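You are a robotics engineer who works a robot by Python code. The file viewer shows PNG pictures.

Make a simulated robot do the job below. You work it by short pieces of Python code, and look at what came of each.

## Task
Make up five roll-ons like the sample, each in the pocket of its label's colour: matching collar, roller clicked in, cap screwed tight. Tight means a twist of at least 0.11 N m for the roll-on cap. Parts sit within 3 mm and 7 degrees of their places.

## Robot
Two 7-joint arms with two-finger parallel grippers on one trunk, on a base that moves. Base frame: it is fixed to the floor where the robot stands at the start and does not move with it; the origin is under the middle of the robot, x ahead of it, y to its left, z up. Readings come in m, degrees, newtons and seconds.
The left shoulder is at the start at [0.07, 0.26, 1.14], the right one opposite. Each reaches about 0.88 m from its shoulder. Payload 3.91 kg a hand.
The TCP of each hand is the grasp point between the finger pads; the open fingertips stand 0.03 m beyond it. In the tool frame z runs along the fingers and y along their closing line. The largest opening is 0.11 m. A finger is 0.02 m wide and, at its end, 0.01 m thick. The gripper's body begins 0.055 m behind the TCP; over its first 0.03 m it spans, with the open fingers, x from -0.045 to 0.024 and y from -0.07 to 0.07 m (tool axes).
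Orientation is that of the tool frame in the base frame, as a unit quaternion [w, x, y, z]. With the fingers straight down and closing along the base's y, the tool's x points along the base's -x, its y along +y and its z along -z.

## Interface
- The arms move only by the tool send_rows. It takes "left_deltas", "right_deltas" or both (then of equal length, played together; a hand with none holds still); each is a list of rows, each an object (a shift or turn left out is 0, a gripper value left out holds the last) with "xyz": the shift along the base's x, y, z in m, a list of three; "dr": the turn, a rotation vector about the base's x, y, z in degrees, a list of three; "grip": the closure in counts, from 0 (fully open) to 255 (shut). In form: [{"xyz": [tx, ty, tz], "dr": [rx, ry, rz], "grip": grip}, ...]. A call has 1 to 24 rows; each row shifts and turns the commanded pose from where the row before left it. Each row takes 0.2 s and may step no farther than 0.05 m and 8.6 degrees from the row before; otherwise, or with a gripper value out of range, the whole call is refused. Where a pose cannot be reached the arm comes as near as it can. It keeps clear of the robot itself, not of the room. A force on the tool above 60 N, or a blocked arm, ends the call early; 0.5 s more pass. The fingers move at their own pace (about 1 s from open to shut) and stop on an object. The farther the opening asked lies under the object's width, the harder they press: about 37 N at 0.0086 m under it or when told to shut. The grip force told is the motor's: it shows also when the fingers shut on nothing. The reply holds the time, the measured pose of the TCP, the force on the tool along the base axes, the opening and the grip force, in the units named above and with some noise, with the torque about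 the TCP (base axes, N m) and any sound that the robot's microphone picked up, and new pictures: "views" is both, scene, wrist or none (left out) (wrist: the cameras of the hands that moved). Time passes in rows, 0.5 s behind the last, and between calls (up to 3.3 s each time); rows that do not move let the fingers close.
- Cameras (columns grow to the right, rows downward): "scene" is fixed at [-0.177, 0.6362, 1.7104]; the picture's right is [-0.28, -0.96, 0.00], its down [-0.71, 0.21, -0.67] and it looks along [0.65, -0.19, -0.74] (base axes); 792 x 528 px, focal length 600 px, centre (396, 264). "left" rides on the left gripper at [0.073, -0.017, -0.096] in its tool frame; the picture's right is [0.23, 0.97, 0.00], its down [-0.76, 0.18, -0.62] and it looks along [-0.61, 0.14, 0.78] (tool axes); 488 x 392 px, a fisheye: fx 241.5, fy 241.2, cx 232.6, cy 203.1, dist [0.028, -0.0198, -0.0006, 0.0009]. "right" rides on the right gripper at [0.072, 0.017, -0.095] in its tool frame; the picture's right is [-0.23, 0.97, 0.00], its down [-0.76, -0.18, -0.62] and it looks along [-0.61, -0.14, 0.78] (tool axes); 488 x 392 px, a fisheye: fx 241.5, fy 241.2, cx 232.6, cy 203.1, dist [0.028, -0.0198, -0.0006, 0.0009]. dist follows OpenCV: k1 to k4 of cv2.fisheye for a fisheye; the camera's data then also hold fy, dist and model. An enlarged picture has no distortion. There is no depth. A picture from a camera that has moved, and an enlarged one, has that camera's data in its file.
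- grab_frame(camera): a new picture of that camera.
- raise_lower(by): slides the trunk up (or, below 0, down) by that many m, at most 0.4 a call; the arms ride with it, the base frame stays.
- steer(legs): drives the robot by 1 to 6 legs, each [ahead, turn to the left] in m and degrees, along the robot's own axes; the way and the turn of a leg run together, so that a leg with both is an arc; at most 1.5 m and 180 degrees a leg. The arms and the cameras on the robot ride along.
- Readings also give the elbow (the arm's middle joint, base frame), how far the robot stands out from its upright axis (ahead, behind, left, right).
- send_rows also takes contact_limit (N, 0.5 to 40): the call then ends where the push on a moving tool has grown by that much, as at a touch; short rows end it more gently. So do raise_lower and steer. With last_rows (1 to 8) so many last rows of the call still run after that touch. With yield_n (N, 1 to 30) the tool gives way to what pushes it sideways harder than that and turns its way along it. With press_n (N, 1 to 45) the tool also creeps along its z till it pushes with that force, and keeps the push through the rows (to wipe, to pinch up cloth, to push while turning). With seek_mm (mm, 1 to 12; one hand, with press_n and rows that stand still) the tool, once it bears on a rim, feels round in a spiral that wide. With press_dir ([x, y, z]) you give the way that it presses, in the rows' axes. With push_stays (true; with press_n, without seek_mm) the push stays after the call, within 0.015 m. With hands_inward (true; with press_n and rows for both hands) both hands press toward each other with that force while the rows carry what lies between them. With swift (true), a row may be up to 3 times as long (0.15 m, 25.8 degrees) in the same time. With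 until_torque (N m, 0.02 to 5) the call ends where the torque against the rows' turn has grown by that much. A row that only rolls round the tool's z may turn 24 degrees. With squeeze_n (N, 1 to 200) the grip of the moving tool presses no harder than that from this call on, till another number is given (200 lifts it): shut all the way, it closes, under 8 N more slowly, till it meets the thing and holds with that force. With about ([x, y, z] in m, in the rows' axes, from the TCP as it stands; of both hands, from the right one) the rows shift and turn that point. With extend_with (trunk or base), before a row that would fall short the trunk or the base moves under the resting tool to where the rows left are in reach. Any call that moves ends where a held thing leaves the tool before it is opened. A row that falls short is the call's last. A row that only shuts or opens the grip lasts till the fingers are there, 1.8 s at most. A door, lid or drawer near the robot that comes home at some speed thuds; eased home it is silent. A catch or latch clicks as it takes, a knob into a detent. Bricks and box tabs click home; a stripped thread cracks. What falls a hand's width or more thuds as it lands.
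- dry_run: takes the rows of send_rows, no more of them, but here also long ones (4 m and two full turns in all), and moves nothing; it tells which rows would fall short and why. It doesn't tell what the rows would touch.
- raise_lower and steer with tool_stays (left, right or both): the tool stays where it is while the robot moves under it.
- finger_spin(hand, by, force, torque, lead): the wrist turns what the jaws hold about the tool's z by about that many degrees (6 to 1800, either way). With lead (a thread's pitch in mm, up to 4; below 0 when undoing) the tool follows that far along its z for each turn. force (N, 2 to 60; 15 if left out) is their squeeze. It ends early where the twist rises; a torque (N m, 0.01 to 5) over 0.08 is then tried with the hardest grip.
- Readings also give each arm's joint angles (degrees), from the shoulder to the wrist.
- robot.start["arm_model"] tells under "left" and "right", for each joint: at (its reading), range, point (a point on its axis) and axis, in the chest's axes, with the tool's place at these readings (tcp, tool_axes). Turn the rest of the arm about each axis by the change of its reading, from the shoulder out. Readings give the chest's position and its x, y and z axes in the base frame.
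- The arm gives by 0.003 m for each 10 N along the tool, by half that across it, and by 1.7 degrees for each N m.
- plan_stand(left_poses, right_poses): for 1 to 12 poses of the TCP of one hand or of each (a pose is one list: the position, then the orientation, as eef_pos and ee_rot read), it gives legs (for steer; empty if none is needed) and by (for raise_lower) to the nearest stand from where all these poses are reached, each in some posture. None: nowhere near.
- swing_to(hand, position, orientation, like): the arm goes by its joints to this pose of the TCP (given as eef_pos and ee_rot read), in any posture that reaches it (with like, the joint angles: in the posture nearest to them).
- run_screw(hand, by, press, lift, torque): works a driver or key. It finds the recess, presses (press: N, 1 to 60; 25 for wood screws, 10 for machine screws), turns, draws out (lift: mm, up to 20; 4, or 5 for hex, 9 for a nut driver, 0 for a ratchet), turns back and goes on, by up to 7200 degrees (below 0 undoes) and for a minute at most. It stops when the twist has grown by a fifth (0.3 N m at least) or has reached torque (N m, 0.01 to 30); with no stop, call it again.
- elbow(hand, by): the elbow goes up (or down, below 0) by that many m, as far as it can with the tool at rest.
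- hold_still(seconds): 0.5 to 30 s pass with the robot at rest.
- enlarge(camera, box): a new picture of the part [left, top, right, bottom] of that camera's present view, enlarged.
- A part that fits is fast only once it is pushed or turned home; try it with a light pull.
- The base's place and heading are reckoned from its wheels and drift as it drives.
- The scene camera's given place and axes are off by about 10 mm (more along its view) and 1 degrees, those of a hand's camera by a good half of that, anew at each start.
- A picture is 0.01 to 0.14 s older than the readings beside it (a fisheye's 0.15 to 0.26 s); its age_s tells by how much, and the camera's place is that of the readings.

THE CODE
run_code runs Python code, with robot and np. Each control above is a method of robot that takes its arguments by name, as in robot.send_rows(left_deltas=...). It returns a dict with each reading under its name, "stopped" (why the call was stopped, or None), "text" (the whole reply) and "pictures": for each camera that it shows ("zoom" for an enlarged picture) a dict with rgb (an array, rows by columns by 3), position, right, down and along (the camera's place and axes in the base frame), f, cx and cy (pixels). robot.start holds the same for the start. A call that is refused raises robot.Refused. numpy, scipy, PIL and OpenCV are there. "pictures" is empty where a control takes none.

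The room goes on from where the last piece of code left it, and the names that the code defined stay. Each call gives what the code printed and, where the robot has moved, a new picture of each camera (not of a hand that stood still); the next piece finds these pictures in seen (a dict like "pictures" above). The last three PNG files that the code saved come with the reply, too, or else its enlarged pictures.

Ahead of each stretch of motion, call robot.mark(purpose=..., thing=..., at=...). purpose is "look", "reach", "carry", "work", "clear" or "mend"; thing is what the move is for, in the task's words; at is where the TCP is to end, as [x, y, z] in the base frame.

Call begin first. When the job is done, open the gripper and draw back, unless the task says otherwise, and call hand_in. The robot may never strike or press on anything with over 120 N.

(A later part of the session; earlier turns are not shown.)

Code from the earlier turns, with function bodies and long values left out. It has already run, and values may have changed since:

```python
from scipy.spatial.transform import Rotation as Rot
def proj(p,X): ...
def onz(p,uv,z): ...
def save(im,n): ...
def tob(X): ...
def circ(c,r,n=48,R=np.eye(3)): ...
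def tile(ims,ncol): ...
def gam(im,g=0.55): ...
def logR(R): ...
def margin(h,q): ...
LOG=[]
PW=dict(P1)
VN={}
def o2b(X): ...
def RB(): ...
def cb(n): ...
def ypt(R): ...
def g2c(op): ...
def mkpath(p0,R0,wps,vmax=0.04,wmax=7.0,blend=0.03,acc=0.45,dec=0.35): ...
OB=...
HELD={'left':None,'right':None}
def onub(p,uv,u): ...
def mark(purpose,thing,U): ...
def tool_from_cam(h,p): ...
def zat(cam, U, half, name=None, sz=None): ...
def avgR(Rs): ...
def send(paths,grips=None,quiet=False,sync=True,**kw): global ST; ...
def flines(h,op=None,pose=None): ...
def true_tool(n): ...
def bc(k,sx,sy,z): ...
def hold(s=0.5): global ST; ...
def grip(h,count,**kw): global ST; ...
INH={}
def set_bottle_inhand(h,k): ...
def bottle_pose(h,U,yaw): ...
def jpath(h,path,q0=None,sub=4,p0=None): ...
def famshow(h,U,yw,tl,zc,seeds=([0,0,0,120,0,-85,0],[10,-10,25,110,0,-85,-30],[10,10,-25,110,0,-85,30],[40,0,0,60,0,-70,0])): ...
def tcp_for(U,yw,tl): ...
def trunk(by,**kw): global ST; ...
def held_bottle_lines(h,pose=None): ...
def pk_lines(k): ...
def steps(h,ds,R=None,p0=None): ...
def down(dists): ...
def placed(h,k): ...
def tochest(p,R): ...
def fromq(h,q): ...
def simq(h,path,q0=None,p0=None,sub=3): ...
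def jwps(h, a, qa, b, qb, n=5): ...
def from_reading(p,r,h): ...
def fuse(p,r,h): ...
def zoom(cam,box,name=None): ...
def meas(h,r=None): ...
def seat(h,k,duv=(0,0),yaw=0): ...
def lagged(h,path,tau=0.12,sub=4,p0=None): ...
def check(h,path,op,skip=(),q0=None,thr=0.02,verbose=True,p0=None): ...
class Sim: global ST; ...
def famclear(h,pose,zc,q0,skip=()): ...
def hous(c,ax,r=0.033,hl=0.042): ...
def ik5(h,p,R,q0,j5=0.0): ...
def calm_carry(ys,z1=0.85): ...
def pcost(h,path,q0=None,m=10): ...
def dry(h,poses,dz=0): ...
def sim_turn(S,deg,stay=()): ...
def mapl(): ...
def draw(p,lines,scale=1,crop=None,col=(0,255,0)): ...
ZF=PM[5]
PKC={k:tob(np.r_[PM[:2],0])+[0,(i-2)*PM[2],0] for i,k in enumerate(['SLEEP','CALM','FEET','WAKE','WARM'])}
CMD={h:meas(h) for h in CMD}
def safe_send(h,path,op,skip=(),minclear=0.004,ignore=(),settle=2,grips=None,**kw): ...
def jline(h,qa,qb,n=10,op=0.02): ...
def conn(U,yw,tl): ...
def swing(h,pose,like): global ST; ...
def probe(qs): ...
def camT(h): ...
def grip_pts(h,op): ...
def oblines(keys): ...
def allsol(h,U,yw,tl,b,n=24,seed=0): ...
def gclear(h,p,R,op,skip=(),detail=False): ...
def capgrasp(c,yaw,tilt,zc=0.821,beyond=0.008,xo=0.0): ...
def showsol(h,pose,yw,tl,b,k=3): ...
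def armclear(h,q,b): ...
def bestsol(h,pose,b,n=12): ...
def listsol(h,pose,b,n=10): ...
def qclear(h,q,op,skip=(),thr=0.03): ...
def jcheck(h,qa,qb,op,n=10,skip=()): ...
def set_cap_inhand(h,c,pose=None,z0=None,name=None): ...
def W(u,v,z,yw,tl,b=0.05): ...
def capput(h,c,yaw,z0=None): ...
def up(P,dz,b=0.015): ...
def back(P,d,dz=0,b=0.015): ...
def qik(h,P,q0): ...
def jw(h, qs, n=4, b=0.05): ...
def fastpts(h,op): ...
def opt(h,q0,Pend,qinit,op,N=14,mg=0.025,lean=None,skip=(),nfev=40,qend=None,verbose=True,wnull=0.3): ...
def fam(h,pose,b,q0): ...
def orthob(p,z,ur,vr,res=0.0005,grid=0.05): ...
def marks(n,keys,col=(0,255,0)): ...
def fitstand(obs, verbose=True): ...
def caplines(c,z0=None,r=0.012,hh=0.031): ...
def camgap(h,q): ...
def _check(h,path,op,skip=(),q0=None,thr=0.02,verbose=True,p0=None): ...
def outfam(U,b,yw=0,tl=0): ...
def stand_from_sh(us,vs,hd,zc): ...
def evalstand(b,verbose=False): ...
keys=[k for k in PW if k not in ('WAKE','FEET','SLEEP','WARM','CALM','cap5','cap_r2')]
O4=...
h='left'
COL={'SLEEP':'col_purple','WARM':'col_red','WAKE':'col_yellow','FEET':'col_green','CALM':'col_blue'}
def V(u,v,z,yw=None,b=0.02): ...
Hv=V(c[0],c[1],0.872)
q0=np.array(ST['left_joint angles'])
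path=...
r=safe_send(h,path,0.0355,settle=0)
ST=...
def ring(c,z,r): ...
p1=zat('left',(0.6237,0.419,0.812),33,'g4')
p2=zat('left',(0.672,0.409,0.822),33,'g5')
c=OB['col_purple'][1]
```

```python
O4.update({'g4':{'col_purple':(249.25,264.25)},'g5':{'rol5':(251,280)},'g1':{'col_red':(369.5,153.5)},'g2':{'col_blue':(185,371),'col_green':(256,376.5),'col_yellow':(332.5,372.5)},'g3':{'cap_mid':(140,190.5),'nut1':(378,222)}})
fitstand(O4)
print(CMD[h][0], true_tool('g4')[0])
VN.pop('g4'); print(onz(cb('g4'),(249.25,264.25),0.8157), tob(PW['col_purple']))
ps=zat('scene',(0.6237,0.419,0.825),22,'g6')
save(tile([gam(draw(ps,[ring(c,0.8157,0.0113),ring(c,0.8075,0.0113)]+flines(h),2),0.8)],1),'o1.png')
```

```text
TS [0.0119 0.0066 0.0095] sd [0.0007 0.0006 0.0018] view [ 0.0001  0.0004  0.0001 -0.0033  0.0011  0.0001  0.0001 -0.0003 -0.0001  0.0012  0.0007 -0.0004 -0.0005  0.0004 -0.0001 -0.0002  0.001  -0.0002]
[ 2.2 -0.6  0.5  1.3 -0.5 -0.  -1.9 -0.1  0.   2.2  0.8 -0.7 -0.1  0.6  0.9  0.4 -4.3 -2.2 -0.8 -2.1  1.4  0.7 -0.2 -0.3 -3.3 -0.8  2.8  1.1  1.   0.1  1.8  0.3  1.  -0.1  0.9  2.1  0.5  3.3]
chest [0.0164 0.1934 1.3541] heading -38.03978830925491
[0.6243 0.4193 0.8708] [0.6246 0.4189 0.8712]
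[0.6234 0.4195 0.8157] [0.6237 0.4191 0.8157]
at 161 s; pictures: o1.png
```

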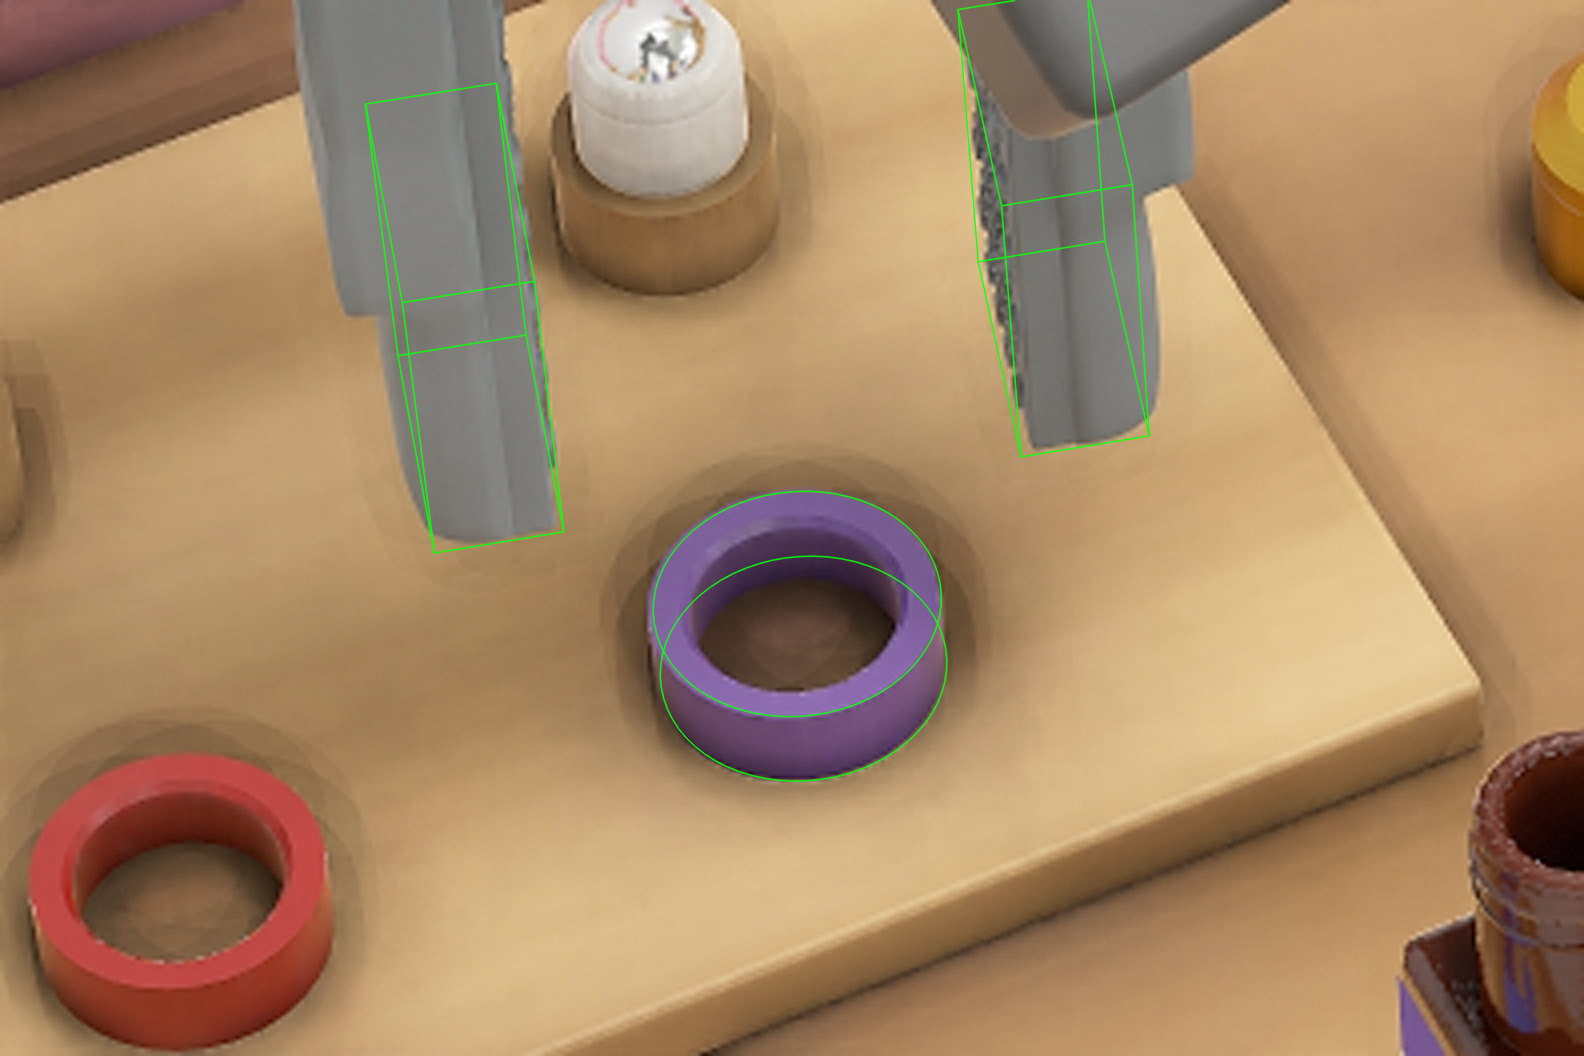

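```python
ZM=ZF+0.0822; ZS=ZF+0.0603
NK={k:PKC[k][:2].copy() for k in PKC}
def necklines(k):
    c=NK[k]; return [ring(c,ZM,0.0052),ring(c,ZM-0.001,0.0074),ring(c,ZS,0.0072)]
ims=[]
for k in ('SLEEP','CALM','FEET','WAKE','WARM'):
    p=zat('scene',np.r_[NK[k],0.885],12,'n'+k); im=gam(draw(p,necklines(k),1),0.6); ims.append(im[:,132:660])
save(tile(ims,3),'o1.png'); print(cb('nSLEEP')['f'])
```

```text
9604.0
at 161 s; pictures: o1.png
```

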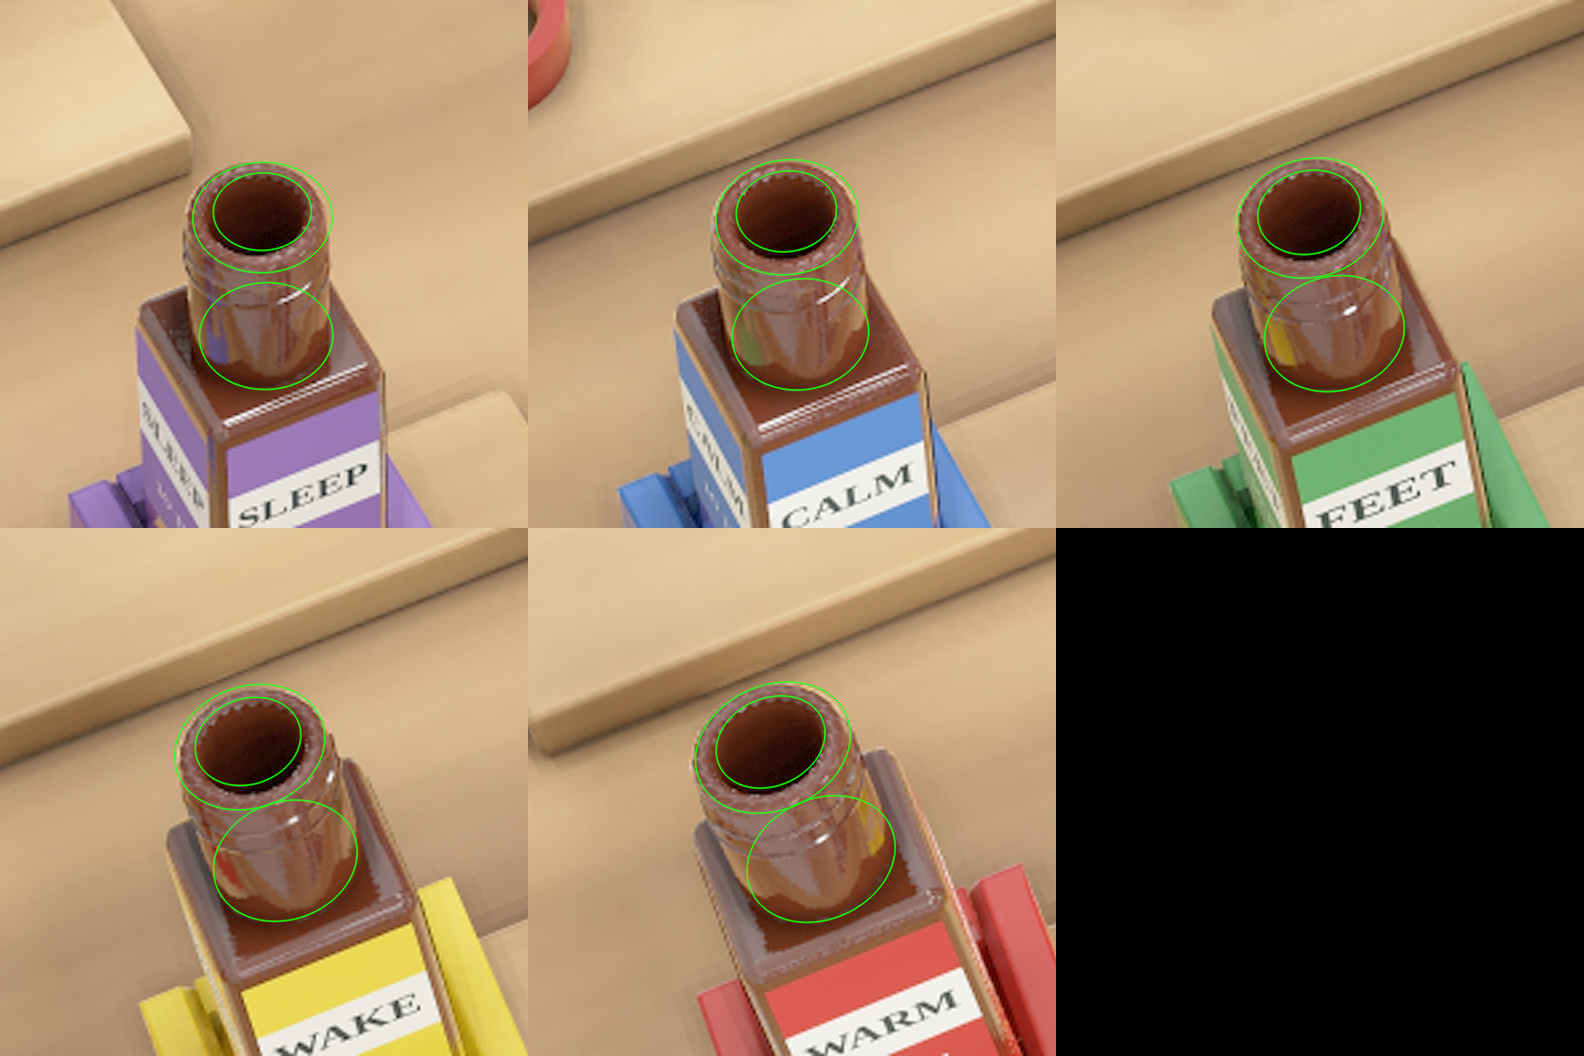

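```python
for k,(dx,dy) in {'SLEEP':(-3.5,0.5),'CALM':(0,0),'FEET':(1,0.5),'WAKE':(4,1.5),'WARM':(-1,0)}.items():
    p=cb('n'+k); NK[k]=onz(p,proj(p,np.r_[PKC[k][:2],ZM])+[dx,dy],ZM)[:2]
print(NK)
for i in range(5):
    g=robot.grab_frame(camera='left'); pp=g['pictures']['left']; print(tool_from_cam('left',pp)[0], o2b(g['left_eef_pos']) if 'left_eef_pos' in g else list(g.keys()))
print(o2b(ST['left_eef_pos']), fromq('left',np.array(ST['left_joint angles']))[0])
```

```text
{'SLEEP': array([0.5225, 0.3981]), 'CALM': array([0.5224, 0.4695]), 'FEET': array([0.5223, 0.5413]), 'WAKE': array([0.5221, 0.6129]), 'WARM': array([0.5225, 0.6852])}
[0.6244 0.4185 0.8708] ['stopped', 'text', 'taken', 'pictures']
[0.6244 0.4185 0.8708] ['stopped', 'text', 'taken', 'pictures']
[0.6244 0.4185 0.8708] ['stopped', 'text', 'taken', 'pictures']
[0.6244 0.4185 0.8708] ['stopped', 'text', 'taken', 'pictures']
[0.6244 0.4185 0.8708] ['stopped', 'text', 'taken', 'pictures']
[0.6243 0.4201 0.8709] [0.6243 0.4178 0.873 ]
at 161 s; pictures: none, as the robot has not moved
```

```python
def sendf(h,path,grips=None,a=0.35,quiet=False,**kw):
    tgt=path[-1]; r=send({h:path},{h:grips} if grips else None,quiet=True,**kw); p,R=CMD[h]
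    pf=tgt[0]+a*(p-tgt[0]); Rf=Rot.from_rotvec(a*logR(R@tgt[1].T)).as_matrix()@tgt[1]
    if r['stopped'] or kw.get('press_n'):
        pf[2]=p[2]
        if np.linalg.norm((p-tgt[0])[:2])>0.003 or np.linalg.norm(logR(R@tgt[1].T))>0.03: pf,Rf=p,R
    CMD[h]=(pf,Rf)
    if not quiet: print(h,'U',pf,ypt(Rf),'meas-tgt mm',((p-tgt[0])*1000).round(1),'F',(RB().T@r[h+'_ft_force']).round(1),'T',(RB().T@r[h+'_torque']).round(2),'open',r[h+'_opening'],'q',np.round(r[h+'_joint angles']),'cz',r['chest position'][2])
    return r
def move(h,wps,op,skip=(),settle=1,grips=None,minclear=0.003,ignore=(),vmax=0.04,wmax=7.0,verbose=False,**kw):
    path=mkpath(*CMD[h],wps,vmax=vmax,wmax=wmax); q,wo=check(h,path,op,skip,verbose=verbose)
    bad={k:v for k,v in wo.items() if v[0]<minclear and k not in ignore and k not in (('held','table'),('held','tray'),('finger','tray'))}
    Q=simq(h,path); mgn=min(margin(h,qq) for qq in Q); t=dry(h,path) if len(path)<=24 else dry(h,path[1::2])
    print('rows',len(path),'margin %.0f'%mgn,'near',{k[0]+'/'+k[1]:float(v[0]) for k,v in sorted(wo.items(),key=lambda a:a[1][0])[:4]})
    if bad or mgn<5 or not t.startswith('every'): print('NOT SENT',bad,t); return None
    return sendf(h,list(path)+[path[-1]]*settle,grips,**kw)
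ZCG=0.8386; CH=0.0082; CB=0.8075
def hold_collar(k):
    p,R=CMD[h]; OB.pop(COL[k],None); dz=p[2]-CB; INH[h]=(np.array([0,0,dz]),0.0); HELD[h]=np.vstack([circ([0,0,dz-z],0.0113,16) for z in (0,CH)])
def collar_lines():
    p,R=CMD[h]; d=INH[h][0]; return [circ(d-[0,0,z],r,64)@R.T+p for z,r in ((0,0.0113),(CH,0.0113),(CH,0.0088))]
k='SLEEP'; c=OB[COL[k]][1]
r=move(h,[V(c[0],c[1],ZCG)],0.0355,skip=(COL[k],),vmax=0.02)
if r and not r['stopped']:
    grip(h,255,squeeze_n=20); hold_collar(k); zat('left',np.r_[c,0.812],33,'h1')
    b=NK[k]; zh=ZM+0.004+INH[h][0][2]; mark('carry','purple collar',np.r_[b,ZS+INH[h][0][2]])
    r=move(h,[V(c[0],c[1],0.90,b=0.035),V(b[0]+0.035,b[1]+0.005,zh+0.018,b=0.03),V(b[0],b[1],zh+0.012,b=0.01),V(b[0],b[1],zh)],0.0226,skip=('neck'+k,),settle=2)
    pl=zat('left',np.r_[b,0.897],40,'h2'); ps=zat('scene',np.r_[b,0.897],14,'h3'); Ls=collar_lines()+necklines(k)
    save(tile([gam(draw(pl,Ls,2),0.7),gam(draw(ps,Ls,2),0.7)[40:1016,304:1280]],2),'o1.png')
```

```text
rows 4 margin 34 near {'finger/tray': 0.0016, 'finger/table': 0.0088, 'finger/col_red': 0.0139}
t 162.6 stopped: None ["left joints allow a turn about the tool's z of: [310.0, -40.0]", 'stops so far: 1']
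left U [0.6241 0.419  0.8387] [-14.98  -0.02  -0.  ] meas-tgt mm [ 1.  -0.3  0.3] F [ 0.7  0.9 -0.8] T [0.04 0.01 0.  ] open 0.0355 q [  56.   73. -102.   92.  -46.  -11.  129.] cz 1.3541
open 0.0221 gf 18.1 F [0.2 0.5 1.3] ["left joints allow a turn about the tool's z of: [310.0, -40.0]", 'stops so far: 1']
rows 7 margin 18 near {'held/tray': 0.0019, 'finger/tray': 0.0031, 'held/table': 0.0091, 'finger/table': 0.0103}
t 165.7 stopped: None ["left joints allow a turn about the tool's z of: [320.0, -20.0]", 'stops so far: 1']
left U [0.5224 0.398  0.9296] [-14.96  -0.02   0.01] meas-tgt mm [-0.5 -0.2  0.6] F [0.1 0.5 0.1] T [ 0.01 -0.    0.02] open 0.0221 q [ 60.  82. -97. 125. -60. -24. 150.] cz 1.3541
at 166 s; pictures: scene, left, o1.png
```

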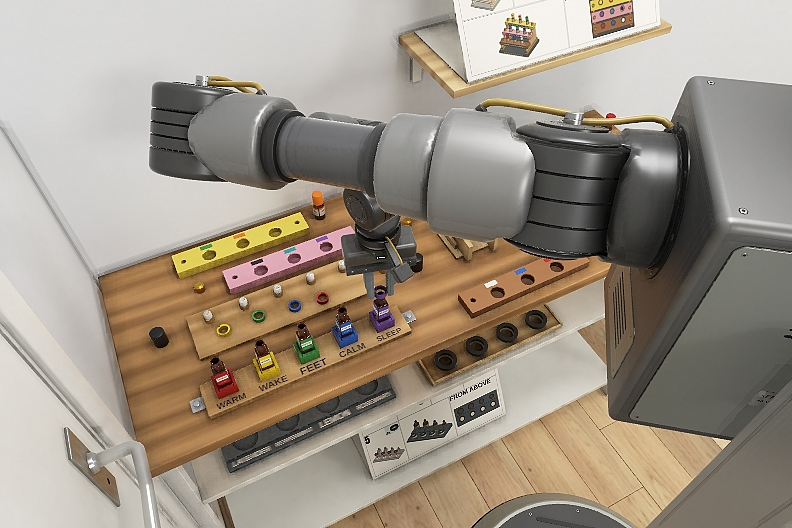

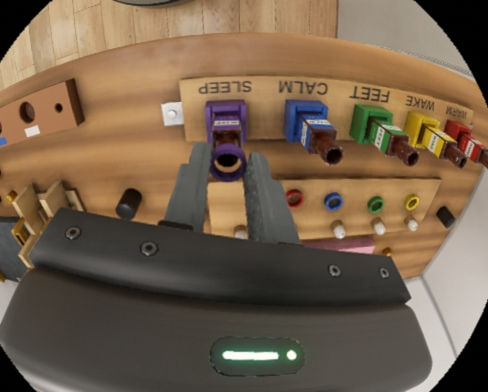

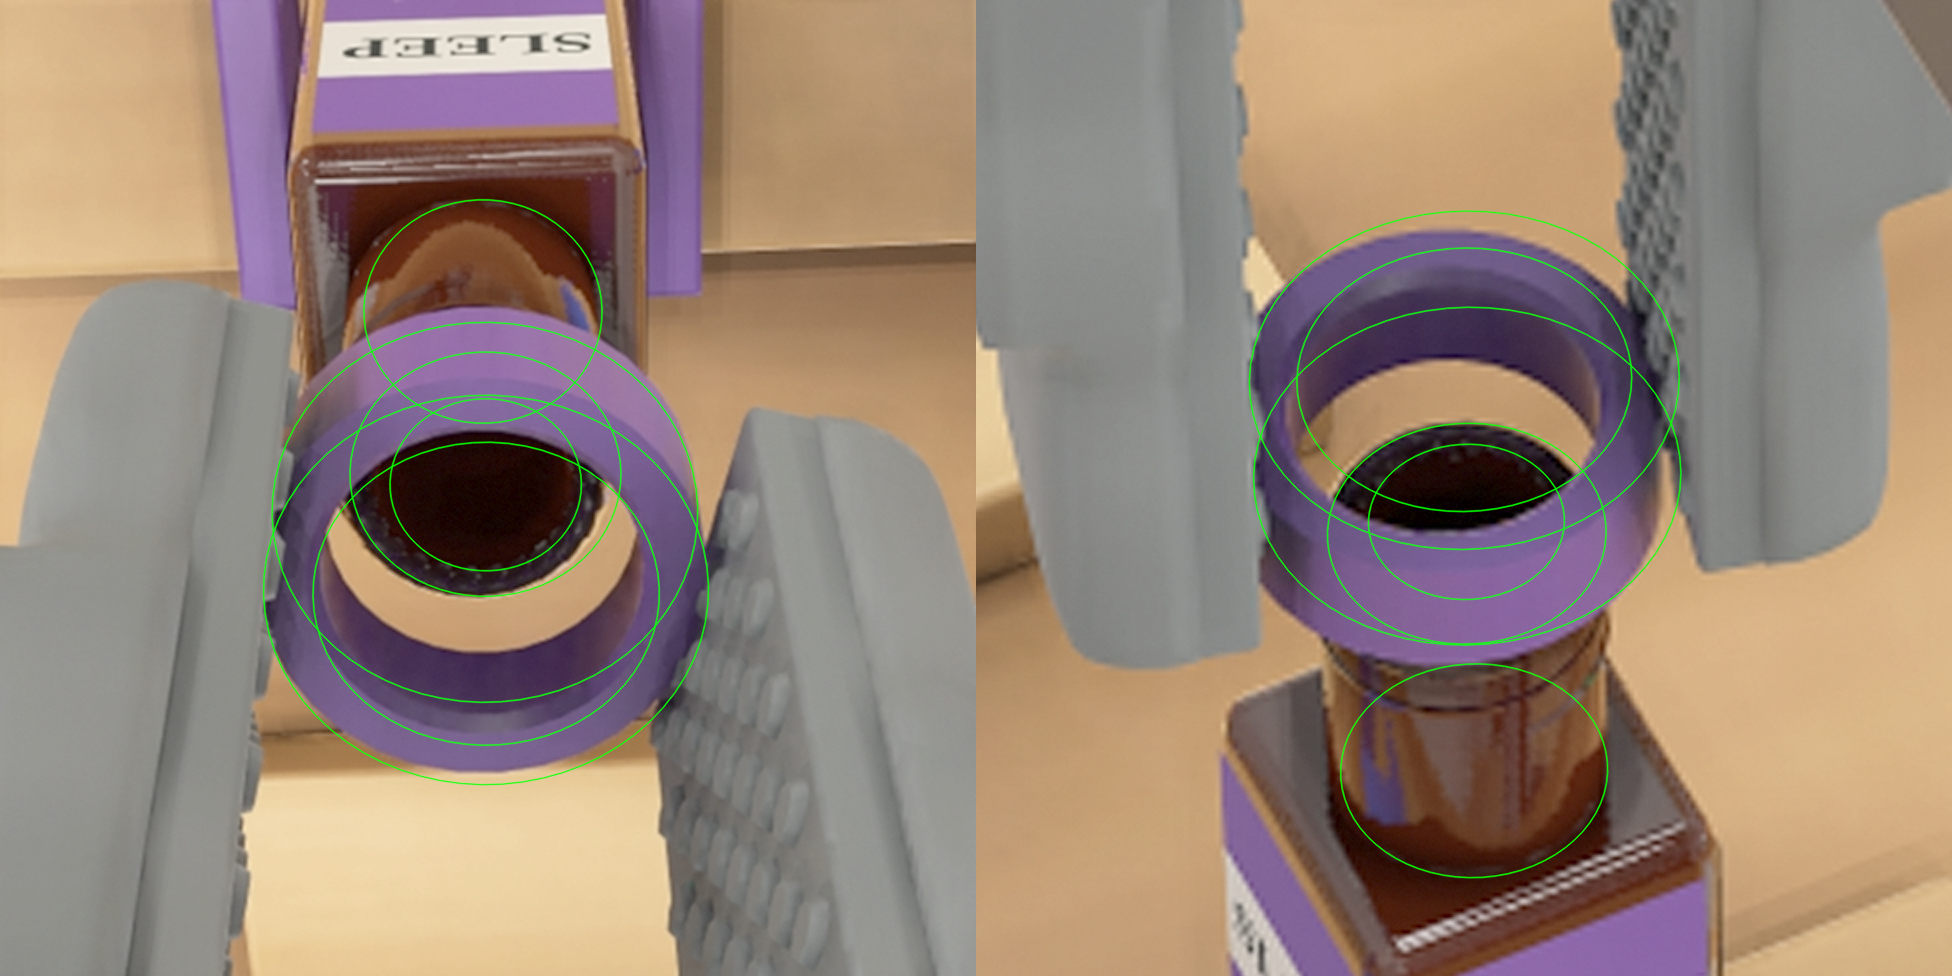

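```python
def seat_collar(k,duv):
    p,R=CMD[h]; zs=ZS+INH[h][0][2]; left_=p[2]-0.002-zs
    mid=left_-0.006-0.003; n=int(np.ceil(mid/0.005)); ds=[0.003,0.003]+[mid/n]*n+[0.002]+[0.001]*4
    r=sendf(h,steps(h,[[duv[0],duv[1],-0.002]]+down(ds)),contact_limit=3)
    print('collar bottom - shoulder mm',round((CMD[h][0][2]-zs)*1000,1)); return abs(CMD[h][0][2]-zs)<0.002
ok=seat_collar('SLEEP',(0.0009,-0.0005))
ps=zat('scene',np.r_[NK['SLEEP'],0.88],14,'h3'); save(gam(draw(ps,[],1),0.7),'o1.png')
```

```text
t 168.1 stopped: stopped in row 9 (left hand): the force on the tool changed by as much as was asked; the commanded pose now lies on the row's line, as far along as the tool got ["left joints allow a turn about the tool's z of: [320.0, -20.0]", 'stops so far: 1', "stopped in row 9 (left hand): the force on the tool changed by as much as was asked; the commanded pose now lies on the row's line, as far along as the tool got"]
left U [0.5231 0.3973 0.9064] [-14.94  -0.03   0.02] meas-tgt mm [-0.4 -0.6  5.9] F [ 0.1 -0.3  1. ] T [-0.01  0.    0.  ] open 0.0221 q [ 57.  80. -98. 121. -56. -25. 147.] cz 1.3541
collar bottom - shoulder mm 2.9
at 168 s; pictures: scene, left, o1.png
```

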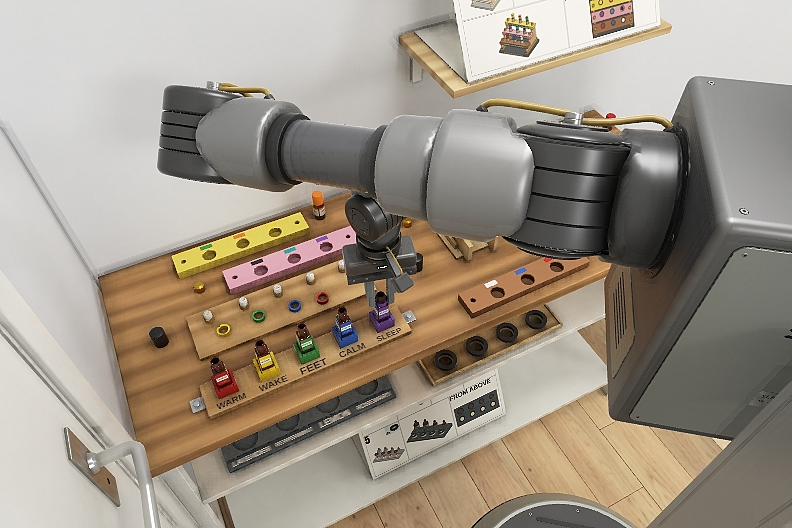

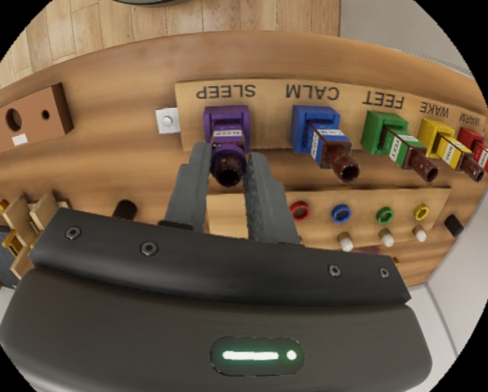

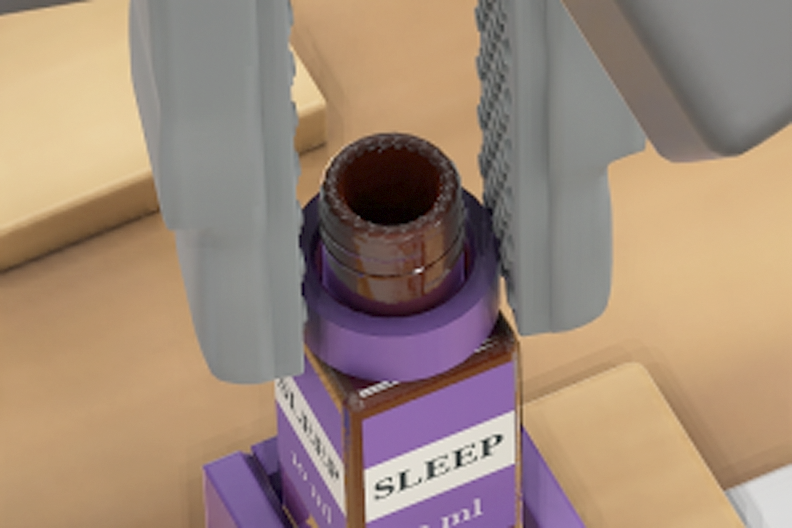

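```python
ZS=0.8745; OPC=0.033
def release_collar(k):
    HELD[h]=None; OB['ring'+k]=('c',NK[k].copy(),0.0113,ZS+CH); mark('clear',COL[k][4:]+' collar',CMD[h][0]+[0,0,0.03]); grip(h,g2c(OPC))
def fetch_collar(k,prev):
    p=CMD[h][0]; c=OB[COL[k]][1]; mark('reach',COL[k][4:]+' collar',np.r_[c,ZCG]); dv=c-p[:2]; dv/=np.linalg.norm(dv)
    r=move(h,[V(p[0],p[1],0.942,b=0.018),V(*(c-0.02*dv),0.915,b=0.035),V(c[0],c[1],0.862,b=0.015),V(c[0],c[1],ZCG)],OPC,skip=(COL[k],),ignore=(('finger','ring'+prev),('finger','in'+prev)))
    if not r or r['stopped']: return False
    grip(h,255,squeeze_n=20)
    if not 0.020<ST['left_opening']<0.0235: print('odd opening'); return False
    hold_collar(k); return True
def carry_collar(k):
    c=CMD[h][0]; b=NK[k]; zh=ZM+0.004+INH[h][0][2]; mark('carry',COL[k][4:]+' collar',np.r_[b,ZS+INH[h][0][2]]); dv=c[:2]-b; dv/=np.linalg.norm(dv)
    r=move(h,[V(c[0],c[1],0.905,b=0.035),V(*(b+0.04*dv),zh+0.02,b=0.03),V(b[0],b[1],zh+0.012,b=0.01),V(b[0],b[1],zh)],0.0226,skip=('neck'+k,),settle=2)
    look_over(k,collar_lines()); return r
def look_over(k,L,z=0.897):
    b=NK[k]; pl=zat('left',np.r_[b,z],36,'h2'); ps=zat('scene',np.r_[b,z],12,'h3'); Ls=L+necklines(k)[:2]
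    save(tile([gam(draw(pl,Ls,1.6),0.7),gam(draw(ps,Ls,1.6),0.7)[32:813,243:1024]],2),'o1.png')
    for n in ('h2','h3'):
        p=cb(n); o=proj(p,np.r_[b,z]); print(n,'px per mm u,v,z',[((proj(p,np.r_[b,z]+e*0.001)-o)*1.6).round(1).tolist() for e in np.eye(3)])
release_collar('SLEEP')
if fetch_collar('WARM','SLEEP'): carry_collar('WARM')
```

```text
open 0.0328 gf 0.0 F [ 0.1 -0.4 -0.3] ["left joints allow a turn about the tool's z of: [320.0, -20.0]", 'stops so far: 1']
rows 8 margin 20 near {'finger/tray': 0.0016, 'finger/ringSLEEP': 0.0047, 'finger/neckSLEEP': 0.0049, 'finger/inSLEEP': 0.0057}
t 170.6 stopped: None ["left joints allow a turn about the tool's z of: [300.0, -50.0]", 'stops so far: 1']
left U [0.6216 0.473  0.8385] [-14.96  -0.02  -0.01] meas-tgt mm [ 0.6  1.6 -0.4] F [-0.2  0.3  0.6] T [-0.02  0.02 -0.01] open 0.0328 q [ 49.  78. -98.  90. -42.  -8. 123.] cz 1.3541
open 0.0218 gf 17.7 F [-0.  -0.2 -0.2] ["left joints allow a turn about the tool's z of: [300.0, -50.0]", 'stops so far: 1']
rows 10 margin 33 near {'held/tray': 0.0019, 'finger/tray': 0.0029, 'held/table': 0.0091, 'finger/table': 0.0101}
t 174.7 stopped: None ["left joints allow a turn about the tool's z of: [280.0, -70.0]", 'stops so far: 1']
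left U [0.5224 0.6848 0.9293] [-15.04  -0.    -0.01] meas-tgt mm [-0.3 -1.   0.2] F [-0.2 -0.3  0.2] T [-0.02  0.02  0.  ] open 0.0218 q [  51.  108. -113.   98.  -29.    4.  103.] cz 1.3501
h2 px per mm u,v,z [[0.7, 14.9], [16.7, -0.7], [0.2, 8.1]]
h3 px per mm u,v,z [[-4.6, -12.7], [-16.2, 6.4], [-3.8, -8.7]]
at 175 s; pictures: scene, left, o1.png
```

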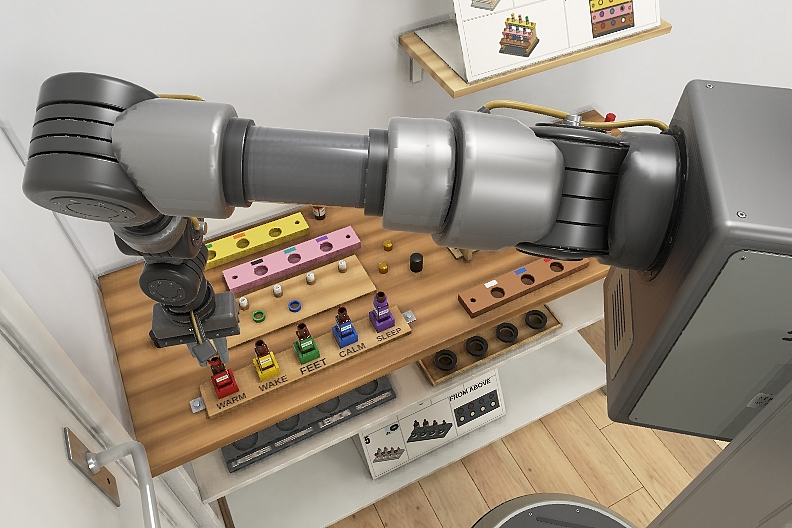

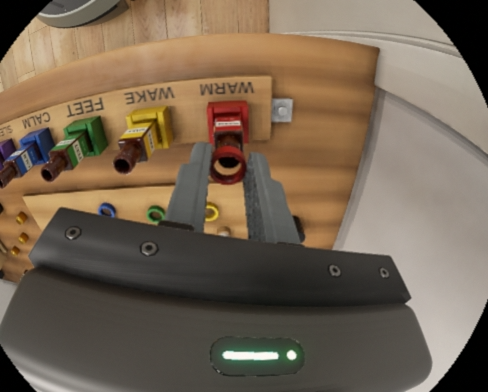

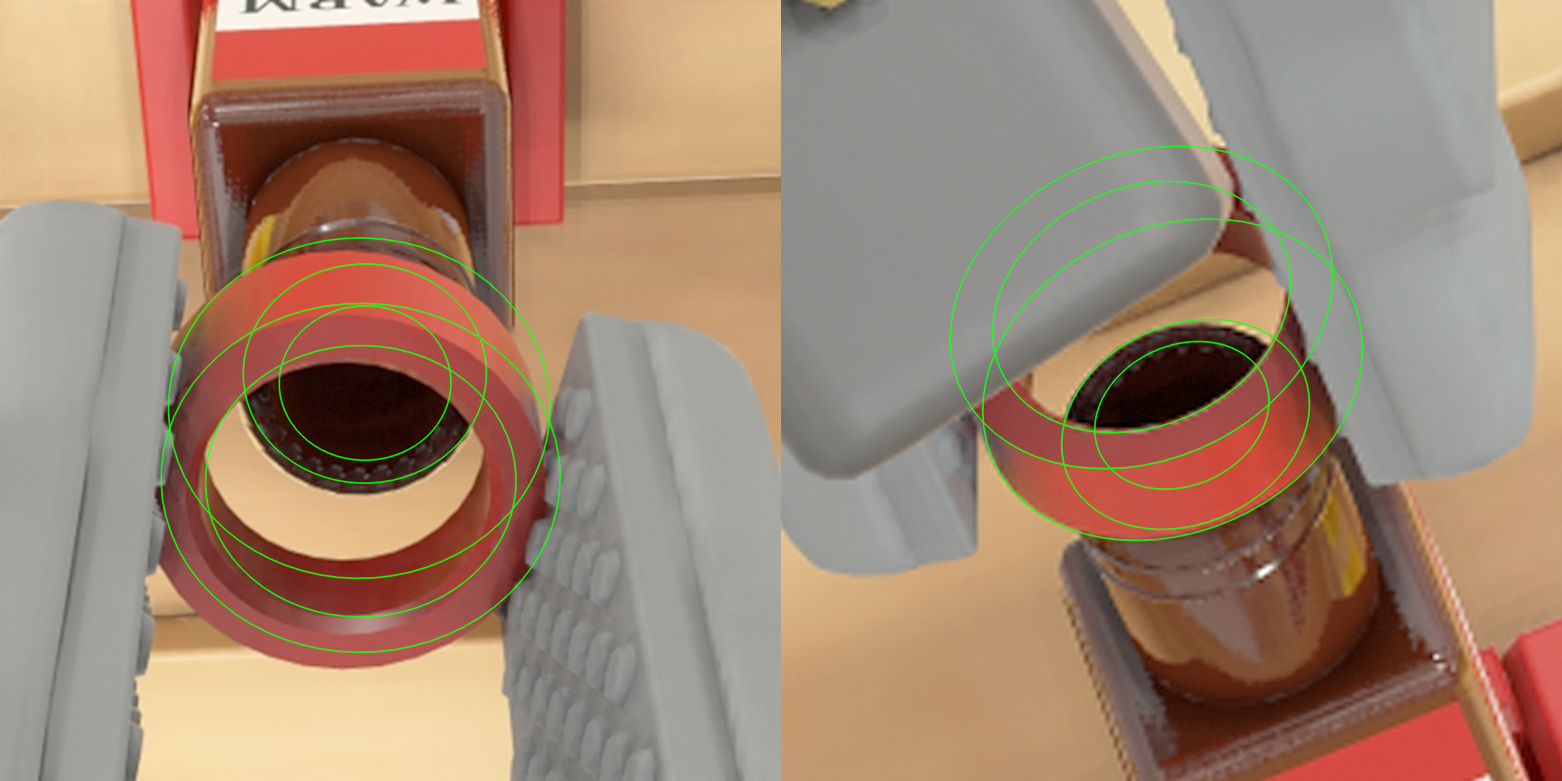

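```python
def seat_collar(k,duv):
    p,R=CMD[h]; zs=ZS+INH[h][0][2]; left_=p[2]-0.002-zs
    mid=left_-0.006-0.003; n=int(np.ceil(mid/0.005)); ds=[0.003,0.003]+[mid/n]*n+[0.002]+[0.001]*5
    r=sendf(h,steps(h,[[duv[0],duv[1],-0.002]]+down(ds)),contact_limit=3)
    print('collar bottom - shoulder mm',round((CMD[h][0][2]-zs)*1000,1)); return abs(CMD[h][0][2]-zs)<0.002 and bool(r['stopped'])
if seat_collar('WARM',(-0.0003,0.0002)):
    release_collar('WARM')
    if fetch_collar('WAKE','WARM'): carry_collar('WAKE')
```

```text
t 177.5 stopped: stopped in row 12 (left hand): the force on the tool changed by as much as was asked; the commanded pose now lies on the row's line, as far along as the tool got ["left joints allow a turn about the tool's z of: [280.0, -70.0]", 'stops so far: 1', "stopped in row 12 (left hand): the force on the tool changed by as much as was asked; the commanded pose now lies on the row's line, as far along as the tool got"]
left U [0.522  0.6851 0.9043] [-15.09   0.    -0.01] meas-tgt mm [-0.3  0.2  2.8] F [ 0.3  1.  -0.7] T [ 0.    0.01 -0.01] open 0.0218 q [  51.  104. -118.   96.  -24.    4.  104.] cz 1.3501
collar bottom - shoulder mm -1.2
open 0.0336 gf 0.1 F [ 0.2  1.3 -0.4] ["left joints allow a turn about the tool's z of: [280.0, -70.0]", 'stops so far: 1']
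rows 8 margin 32 near {'finger/tray': 0.0016, 'finger/inWARM': 0.0042, 'finger/ringWARM': 0.0051, 'finger/neckWARM': 0.0079}
t 180.4 stopped: None ["left joints allow a turn about the tool's z of: [280.0, -60.0]", 'stops so far: 1']
left U [0.6339 0.6563 0.8386] [-15.04  -0.01  -0.  ] meas-tgt mm [-0.4  0.1 -0. ] F [ 0.8  0.7 -0.3] T [-0.   -0.01 -0.01] open 0.0336 q [  44.   85. -109.   70.  -26.   14.  108.] cz 1.3501
open 0.0216 gf 17.8 F [ 0.1 -0.5  0.6] ["left joints allow a turn about the tool's z of: [280.0, -60.0]", 'stops so far: 1']
rows 7 margin 34 near {'held/tray': 0.002, 'finger/tray': 0.0031, 'held/table': 0.0092, 'finger/table': 0.0103}
t 183.6 stopped: None ["left joints allow a turn about the tool's z of: [280.0, -60.0]", 'stops so far: 1']
left U [0.5218 0.6127 0.9294] [-15.02   0.04   0.05] meas-tgt mm [-0.9 -0.7  0.2] F [-0.5 -0.2  0.5] T [ 0.02 -0.   -0.01] open 0.0215 q [  52.  106. -108.  109.  -36.   -6.  111.] cz 1.3504
h2 px per mm u,v,z [[0.7, 14.7], [16.6, -0.7], [0.2, 8.2]]
h3 px per mm u,v,z [[-5.2, -12.1], [-15.5, 6.2], [-2.8, -8.9]]
at 184 s; pictures: scene, left, o1.png
```

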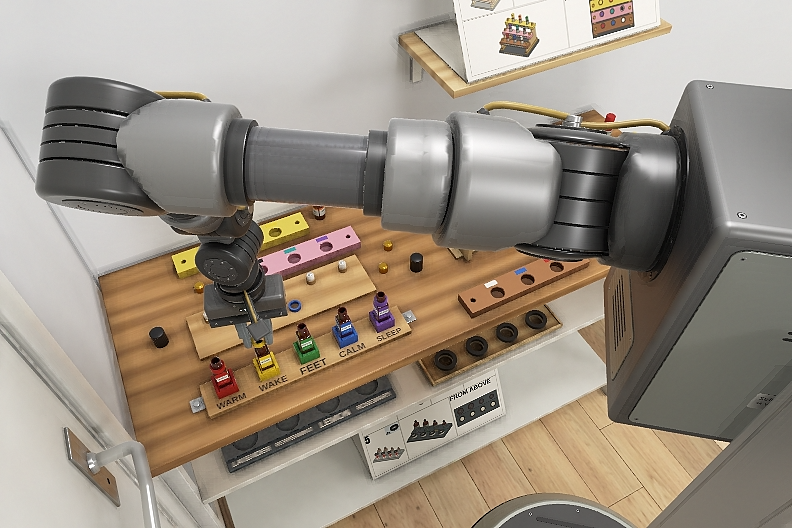

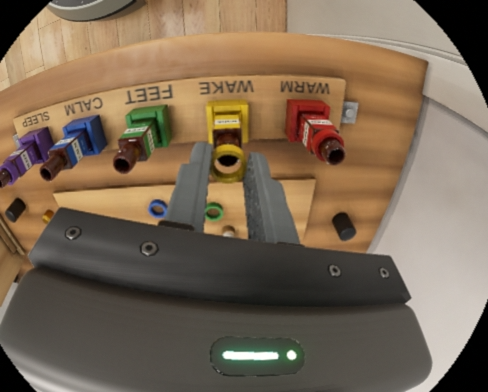

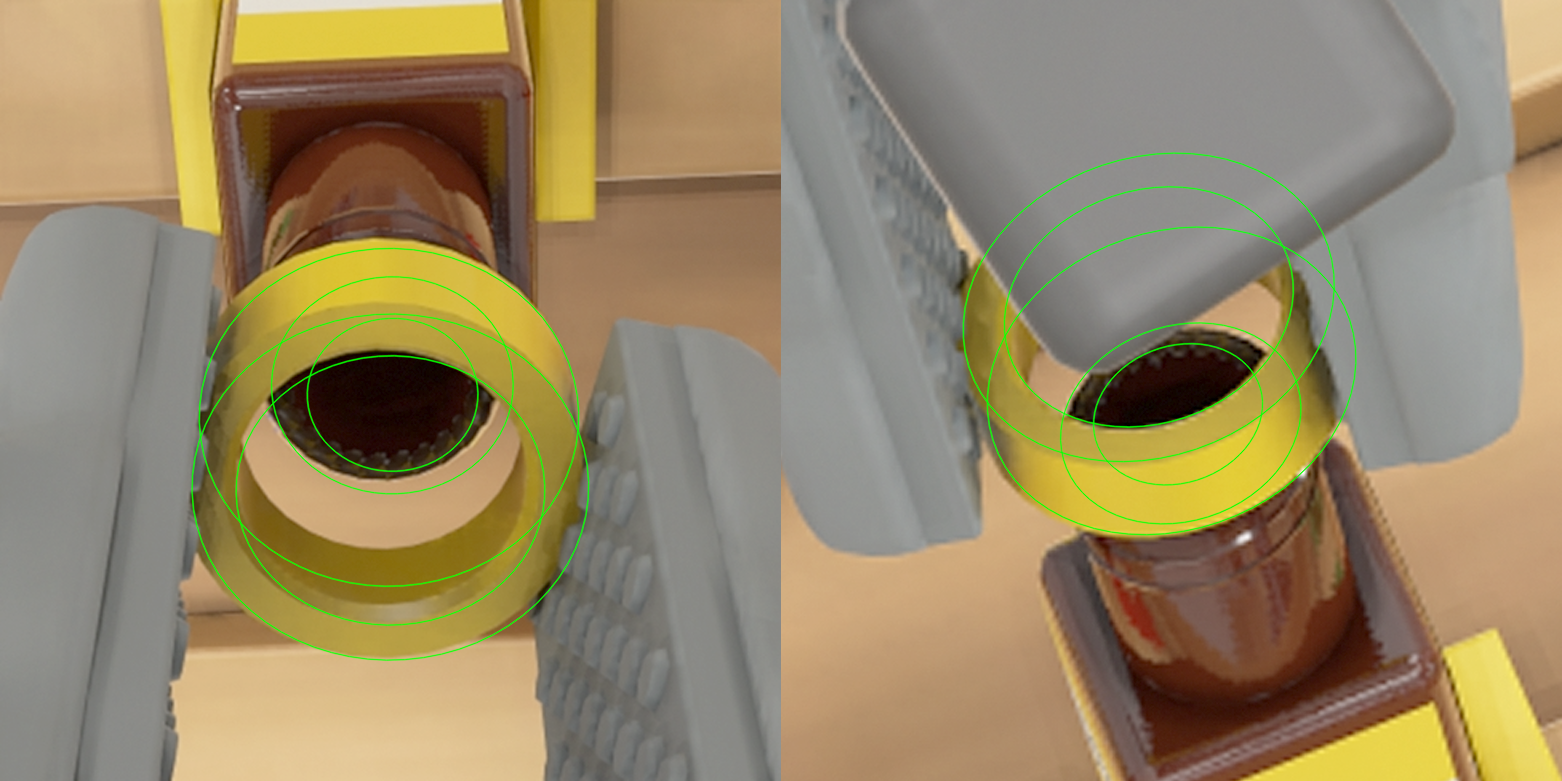

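```python
ZS=0.874
if seat_collar('WAKE',(-0.0005,-0.0004)):
    release_collar('WAKE')
    if fetch_collar('FEET','WAKE'): carry_collar('FEET')
```

```text
t 186.1 stopped: stopped in row 10 (left hand): the force on the tool changed by as much as was asked; the commanded pose now lies on the row's line, as far along as the tool got ["left joints allow a turn about the tool's z of: [280.0, -60.0]", 'stops so far: 1', "stopped in row 10 (left hand): the force on the tool changed by as much as was asked; the commanded pose now lies on the row's line, as far along as the tool got"]
left U [0.5217 0.612  0.9038] [-15.06   0.06   0.06] meas-tgt mm [ 1.1 -0.9  2.7] F [-0.2 -0.8  1. ] T [-0.02  0.01  0.04] open 0.0215 q [  52.  102. -111.  106.  -31.   -6.  112.] cz 1.3503
collar bottom - shoulder mm -1.3
open 0.0334 gf 0.0 F [-0.4 -0.6 -0.6] ["left joints allow a turn about the tool's z of: [280.0, -60.0]", 'stops so far: 1']
rows 8 margin 35 near {'finger/tray': 0.0016, 'finger/inWAKE': 0.0037, 'finger/ringWAKE': 0.0043, 'finger/neckWAKE': 0.0078}
t 188.8 stopped: None ["left joints allow a turn about the tool's z of: [290.0, -60.0]", 'stops so far: 1']
left U [0.6358 0.5912 0.8388] [-15.05   0.01   0.04] meas-tgt mm [0.5 1.  0.5] F [ 0.2 -0.4 -0.3] T [-0.01  0.04 -0.01] open 0.0334 q [  46.   84. -103.   78.  -34.    5.  111.] cz 1.3503
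open 0.0219 gf 18.0 F [ 0.8 -0.8  0.1] ["left joints allow a turn about the tool's z of: [290.0, -60.0]", 'stops so far: 1']
rows 7 margin 27 near {'held/tray': 0.002, 'finger/tray': 0.0033, 'held/table': 0.0092, 'finger/table': 0.0105}
t 192.0 stopped: None ["left joints allow a turn about the tool's z of: [290.0, -50.0]", 'stops so far: 1']
left U [0.5225 0.5416 0.9299] [-15.03   0.01   0.04] meas-tgt mm [0.5 0.7 1.1] F [ 0.7 -0.  -0.5] T [-0.02 -0.01  0.01] open 0.0221 q [  55.  101. -104.  116.  -43.  -14.  122.] cz 1.3518
h2 px per mm u,v,z [[0.8, 14.8], [16.6, -0.7], [0.1, 8.0]]
h3 px per mm u,v,z [[-5.7, -11.6], [-14.8, 5.9], [-1.9, -9.0]]
at 192 s; pictures: scene, left, o1.png
```

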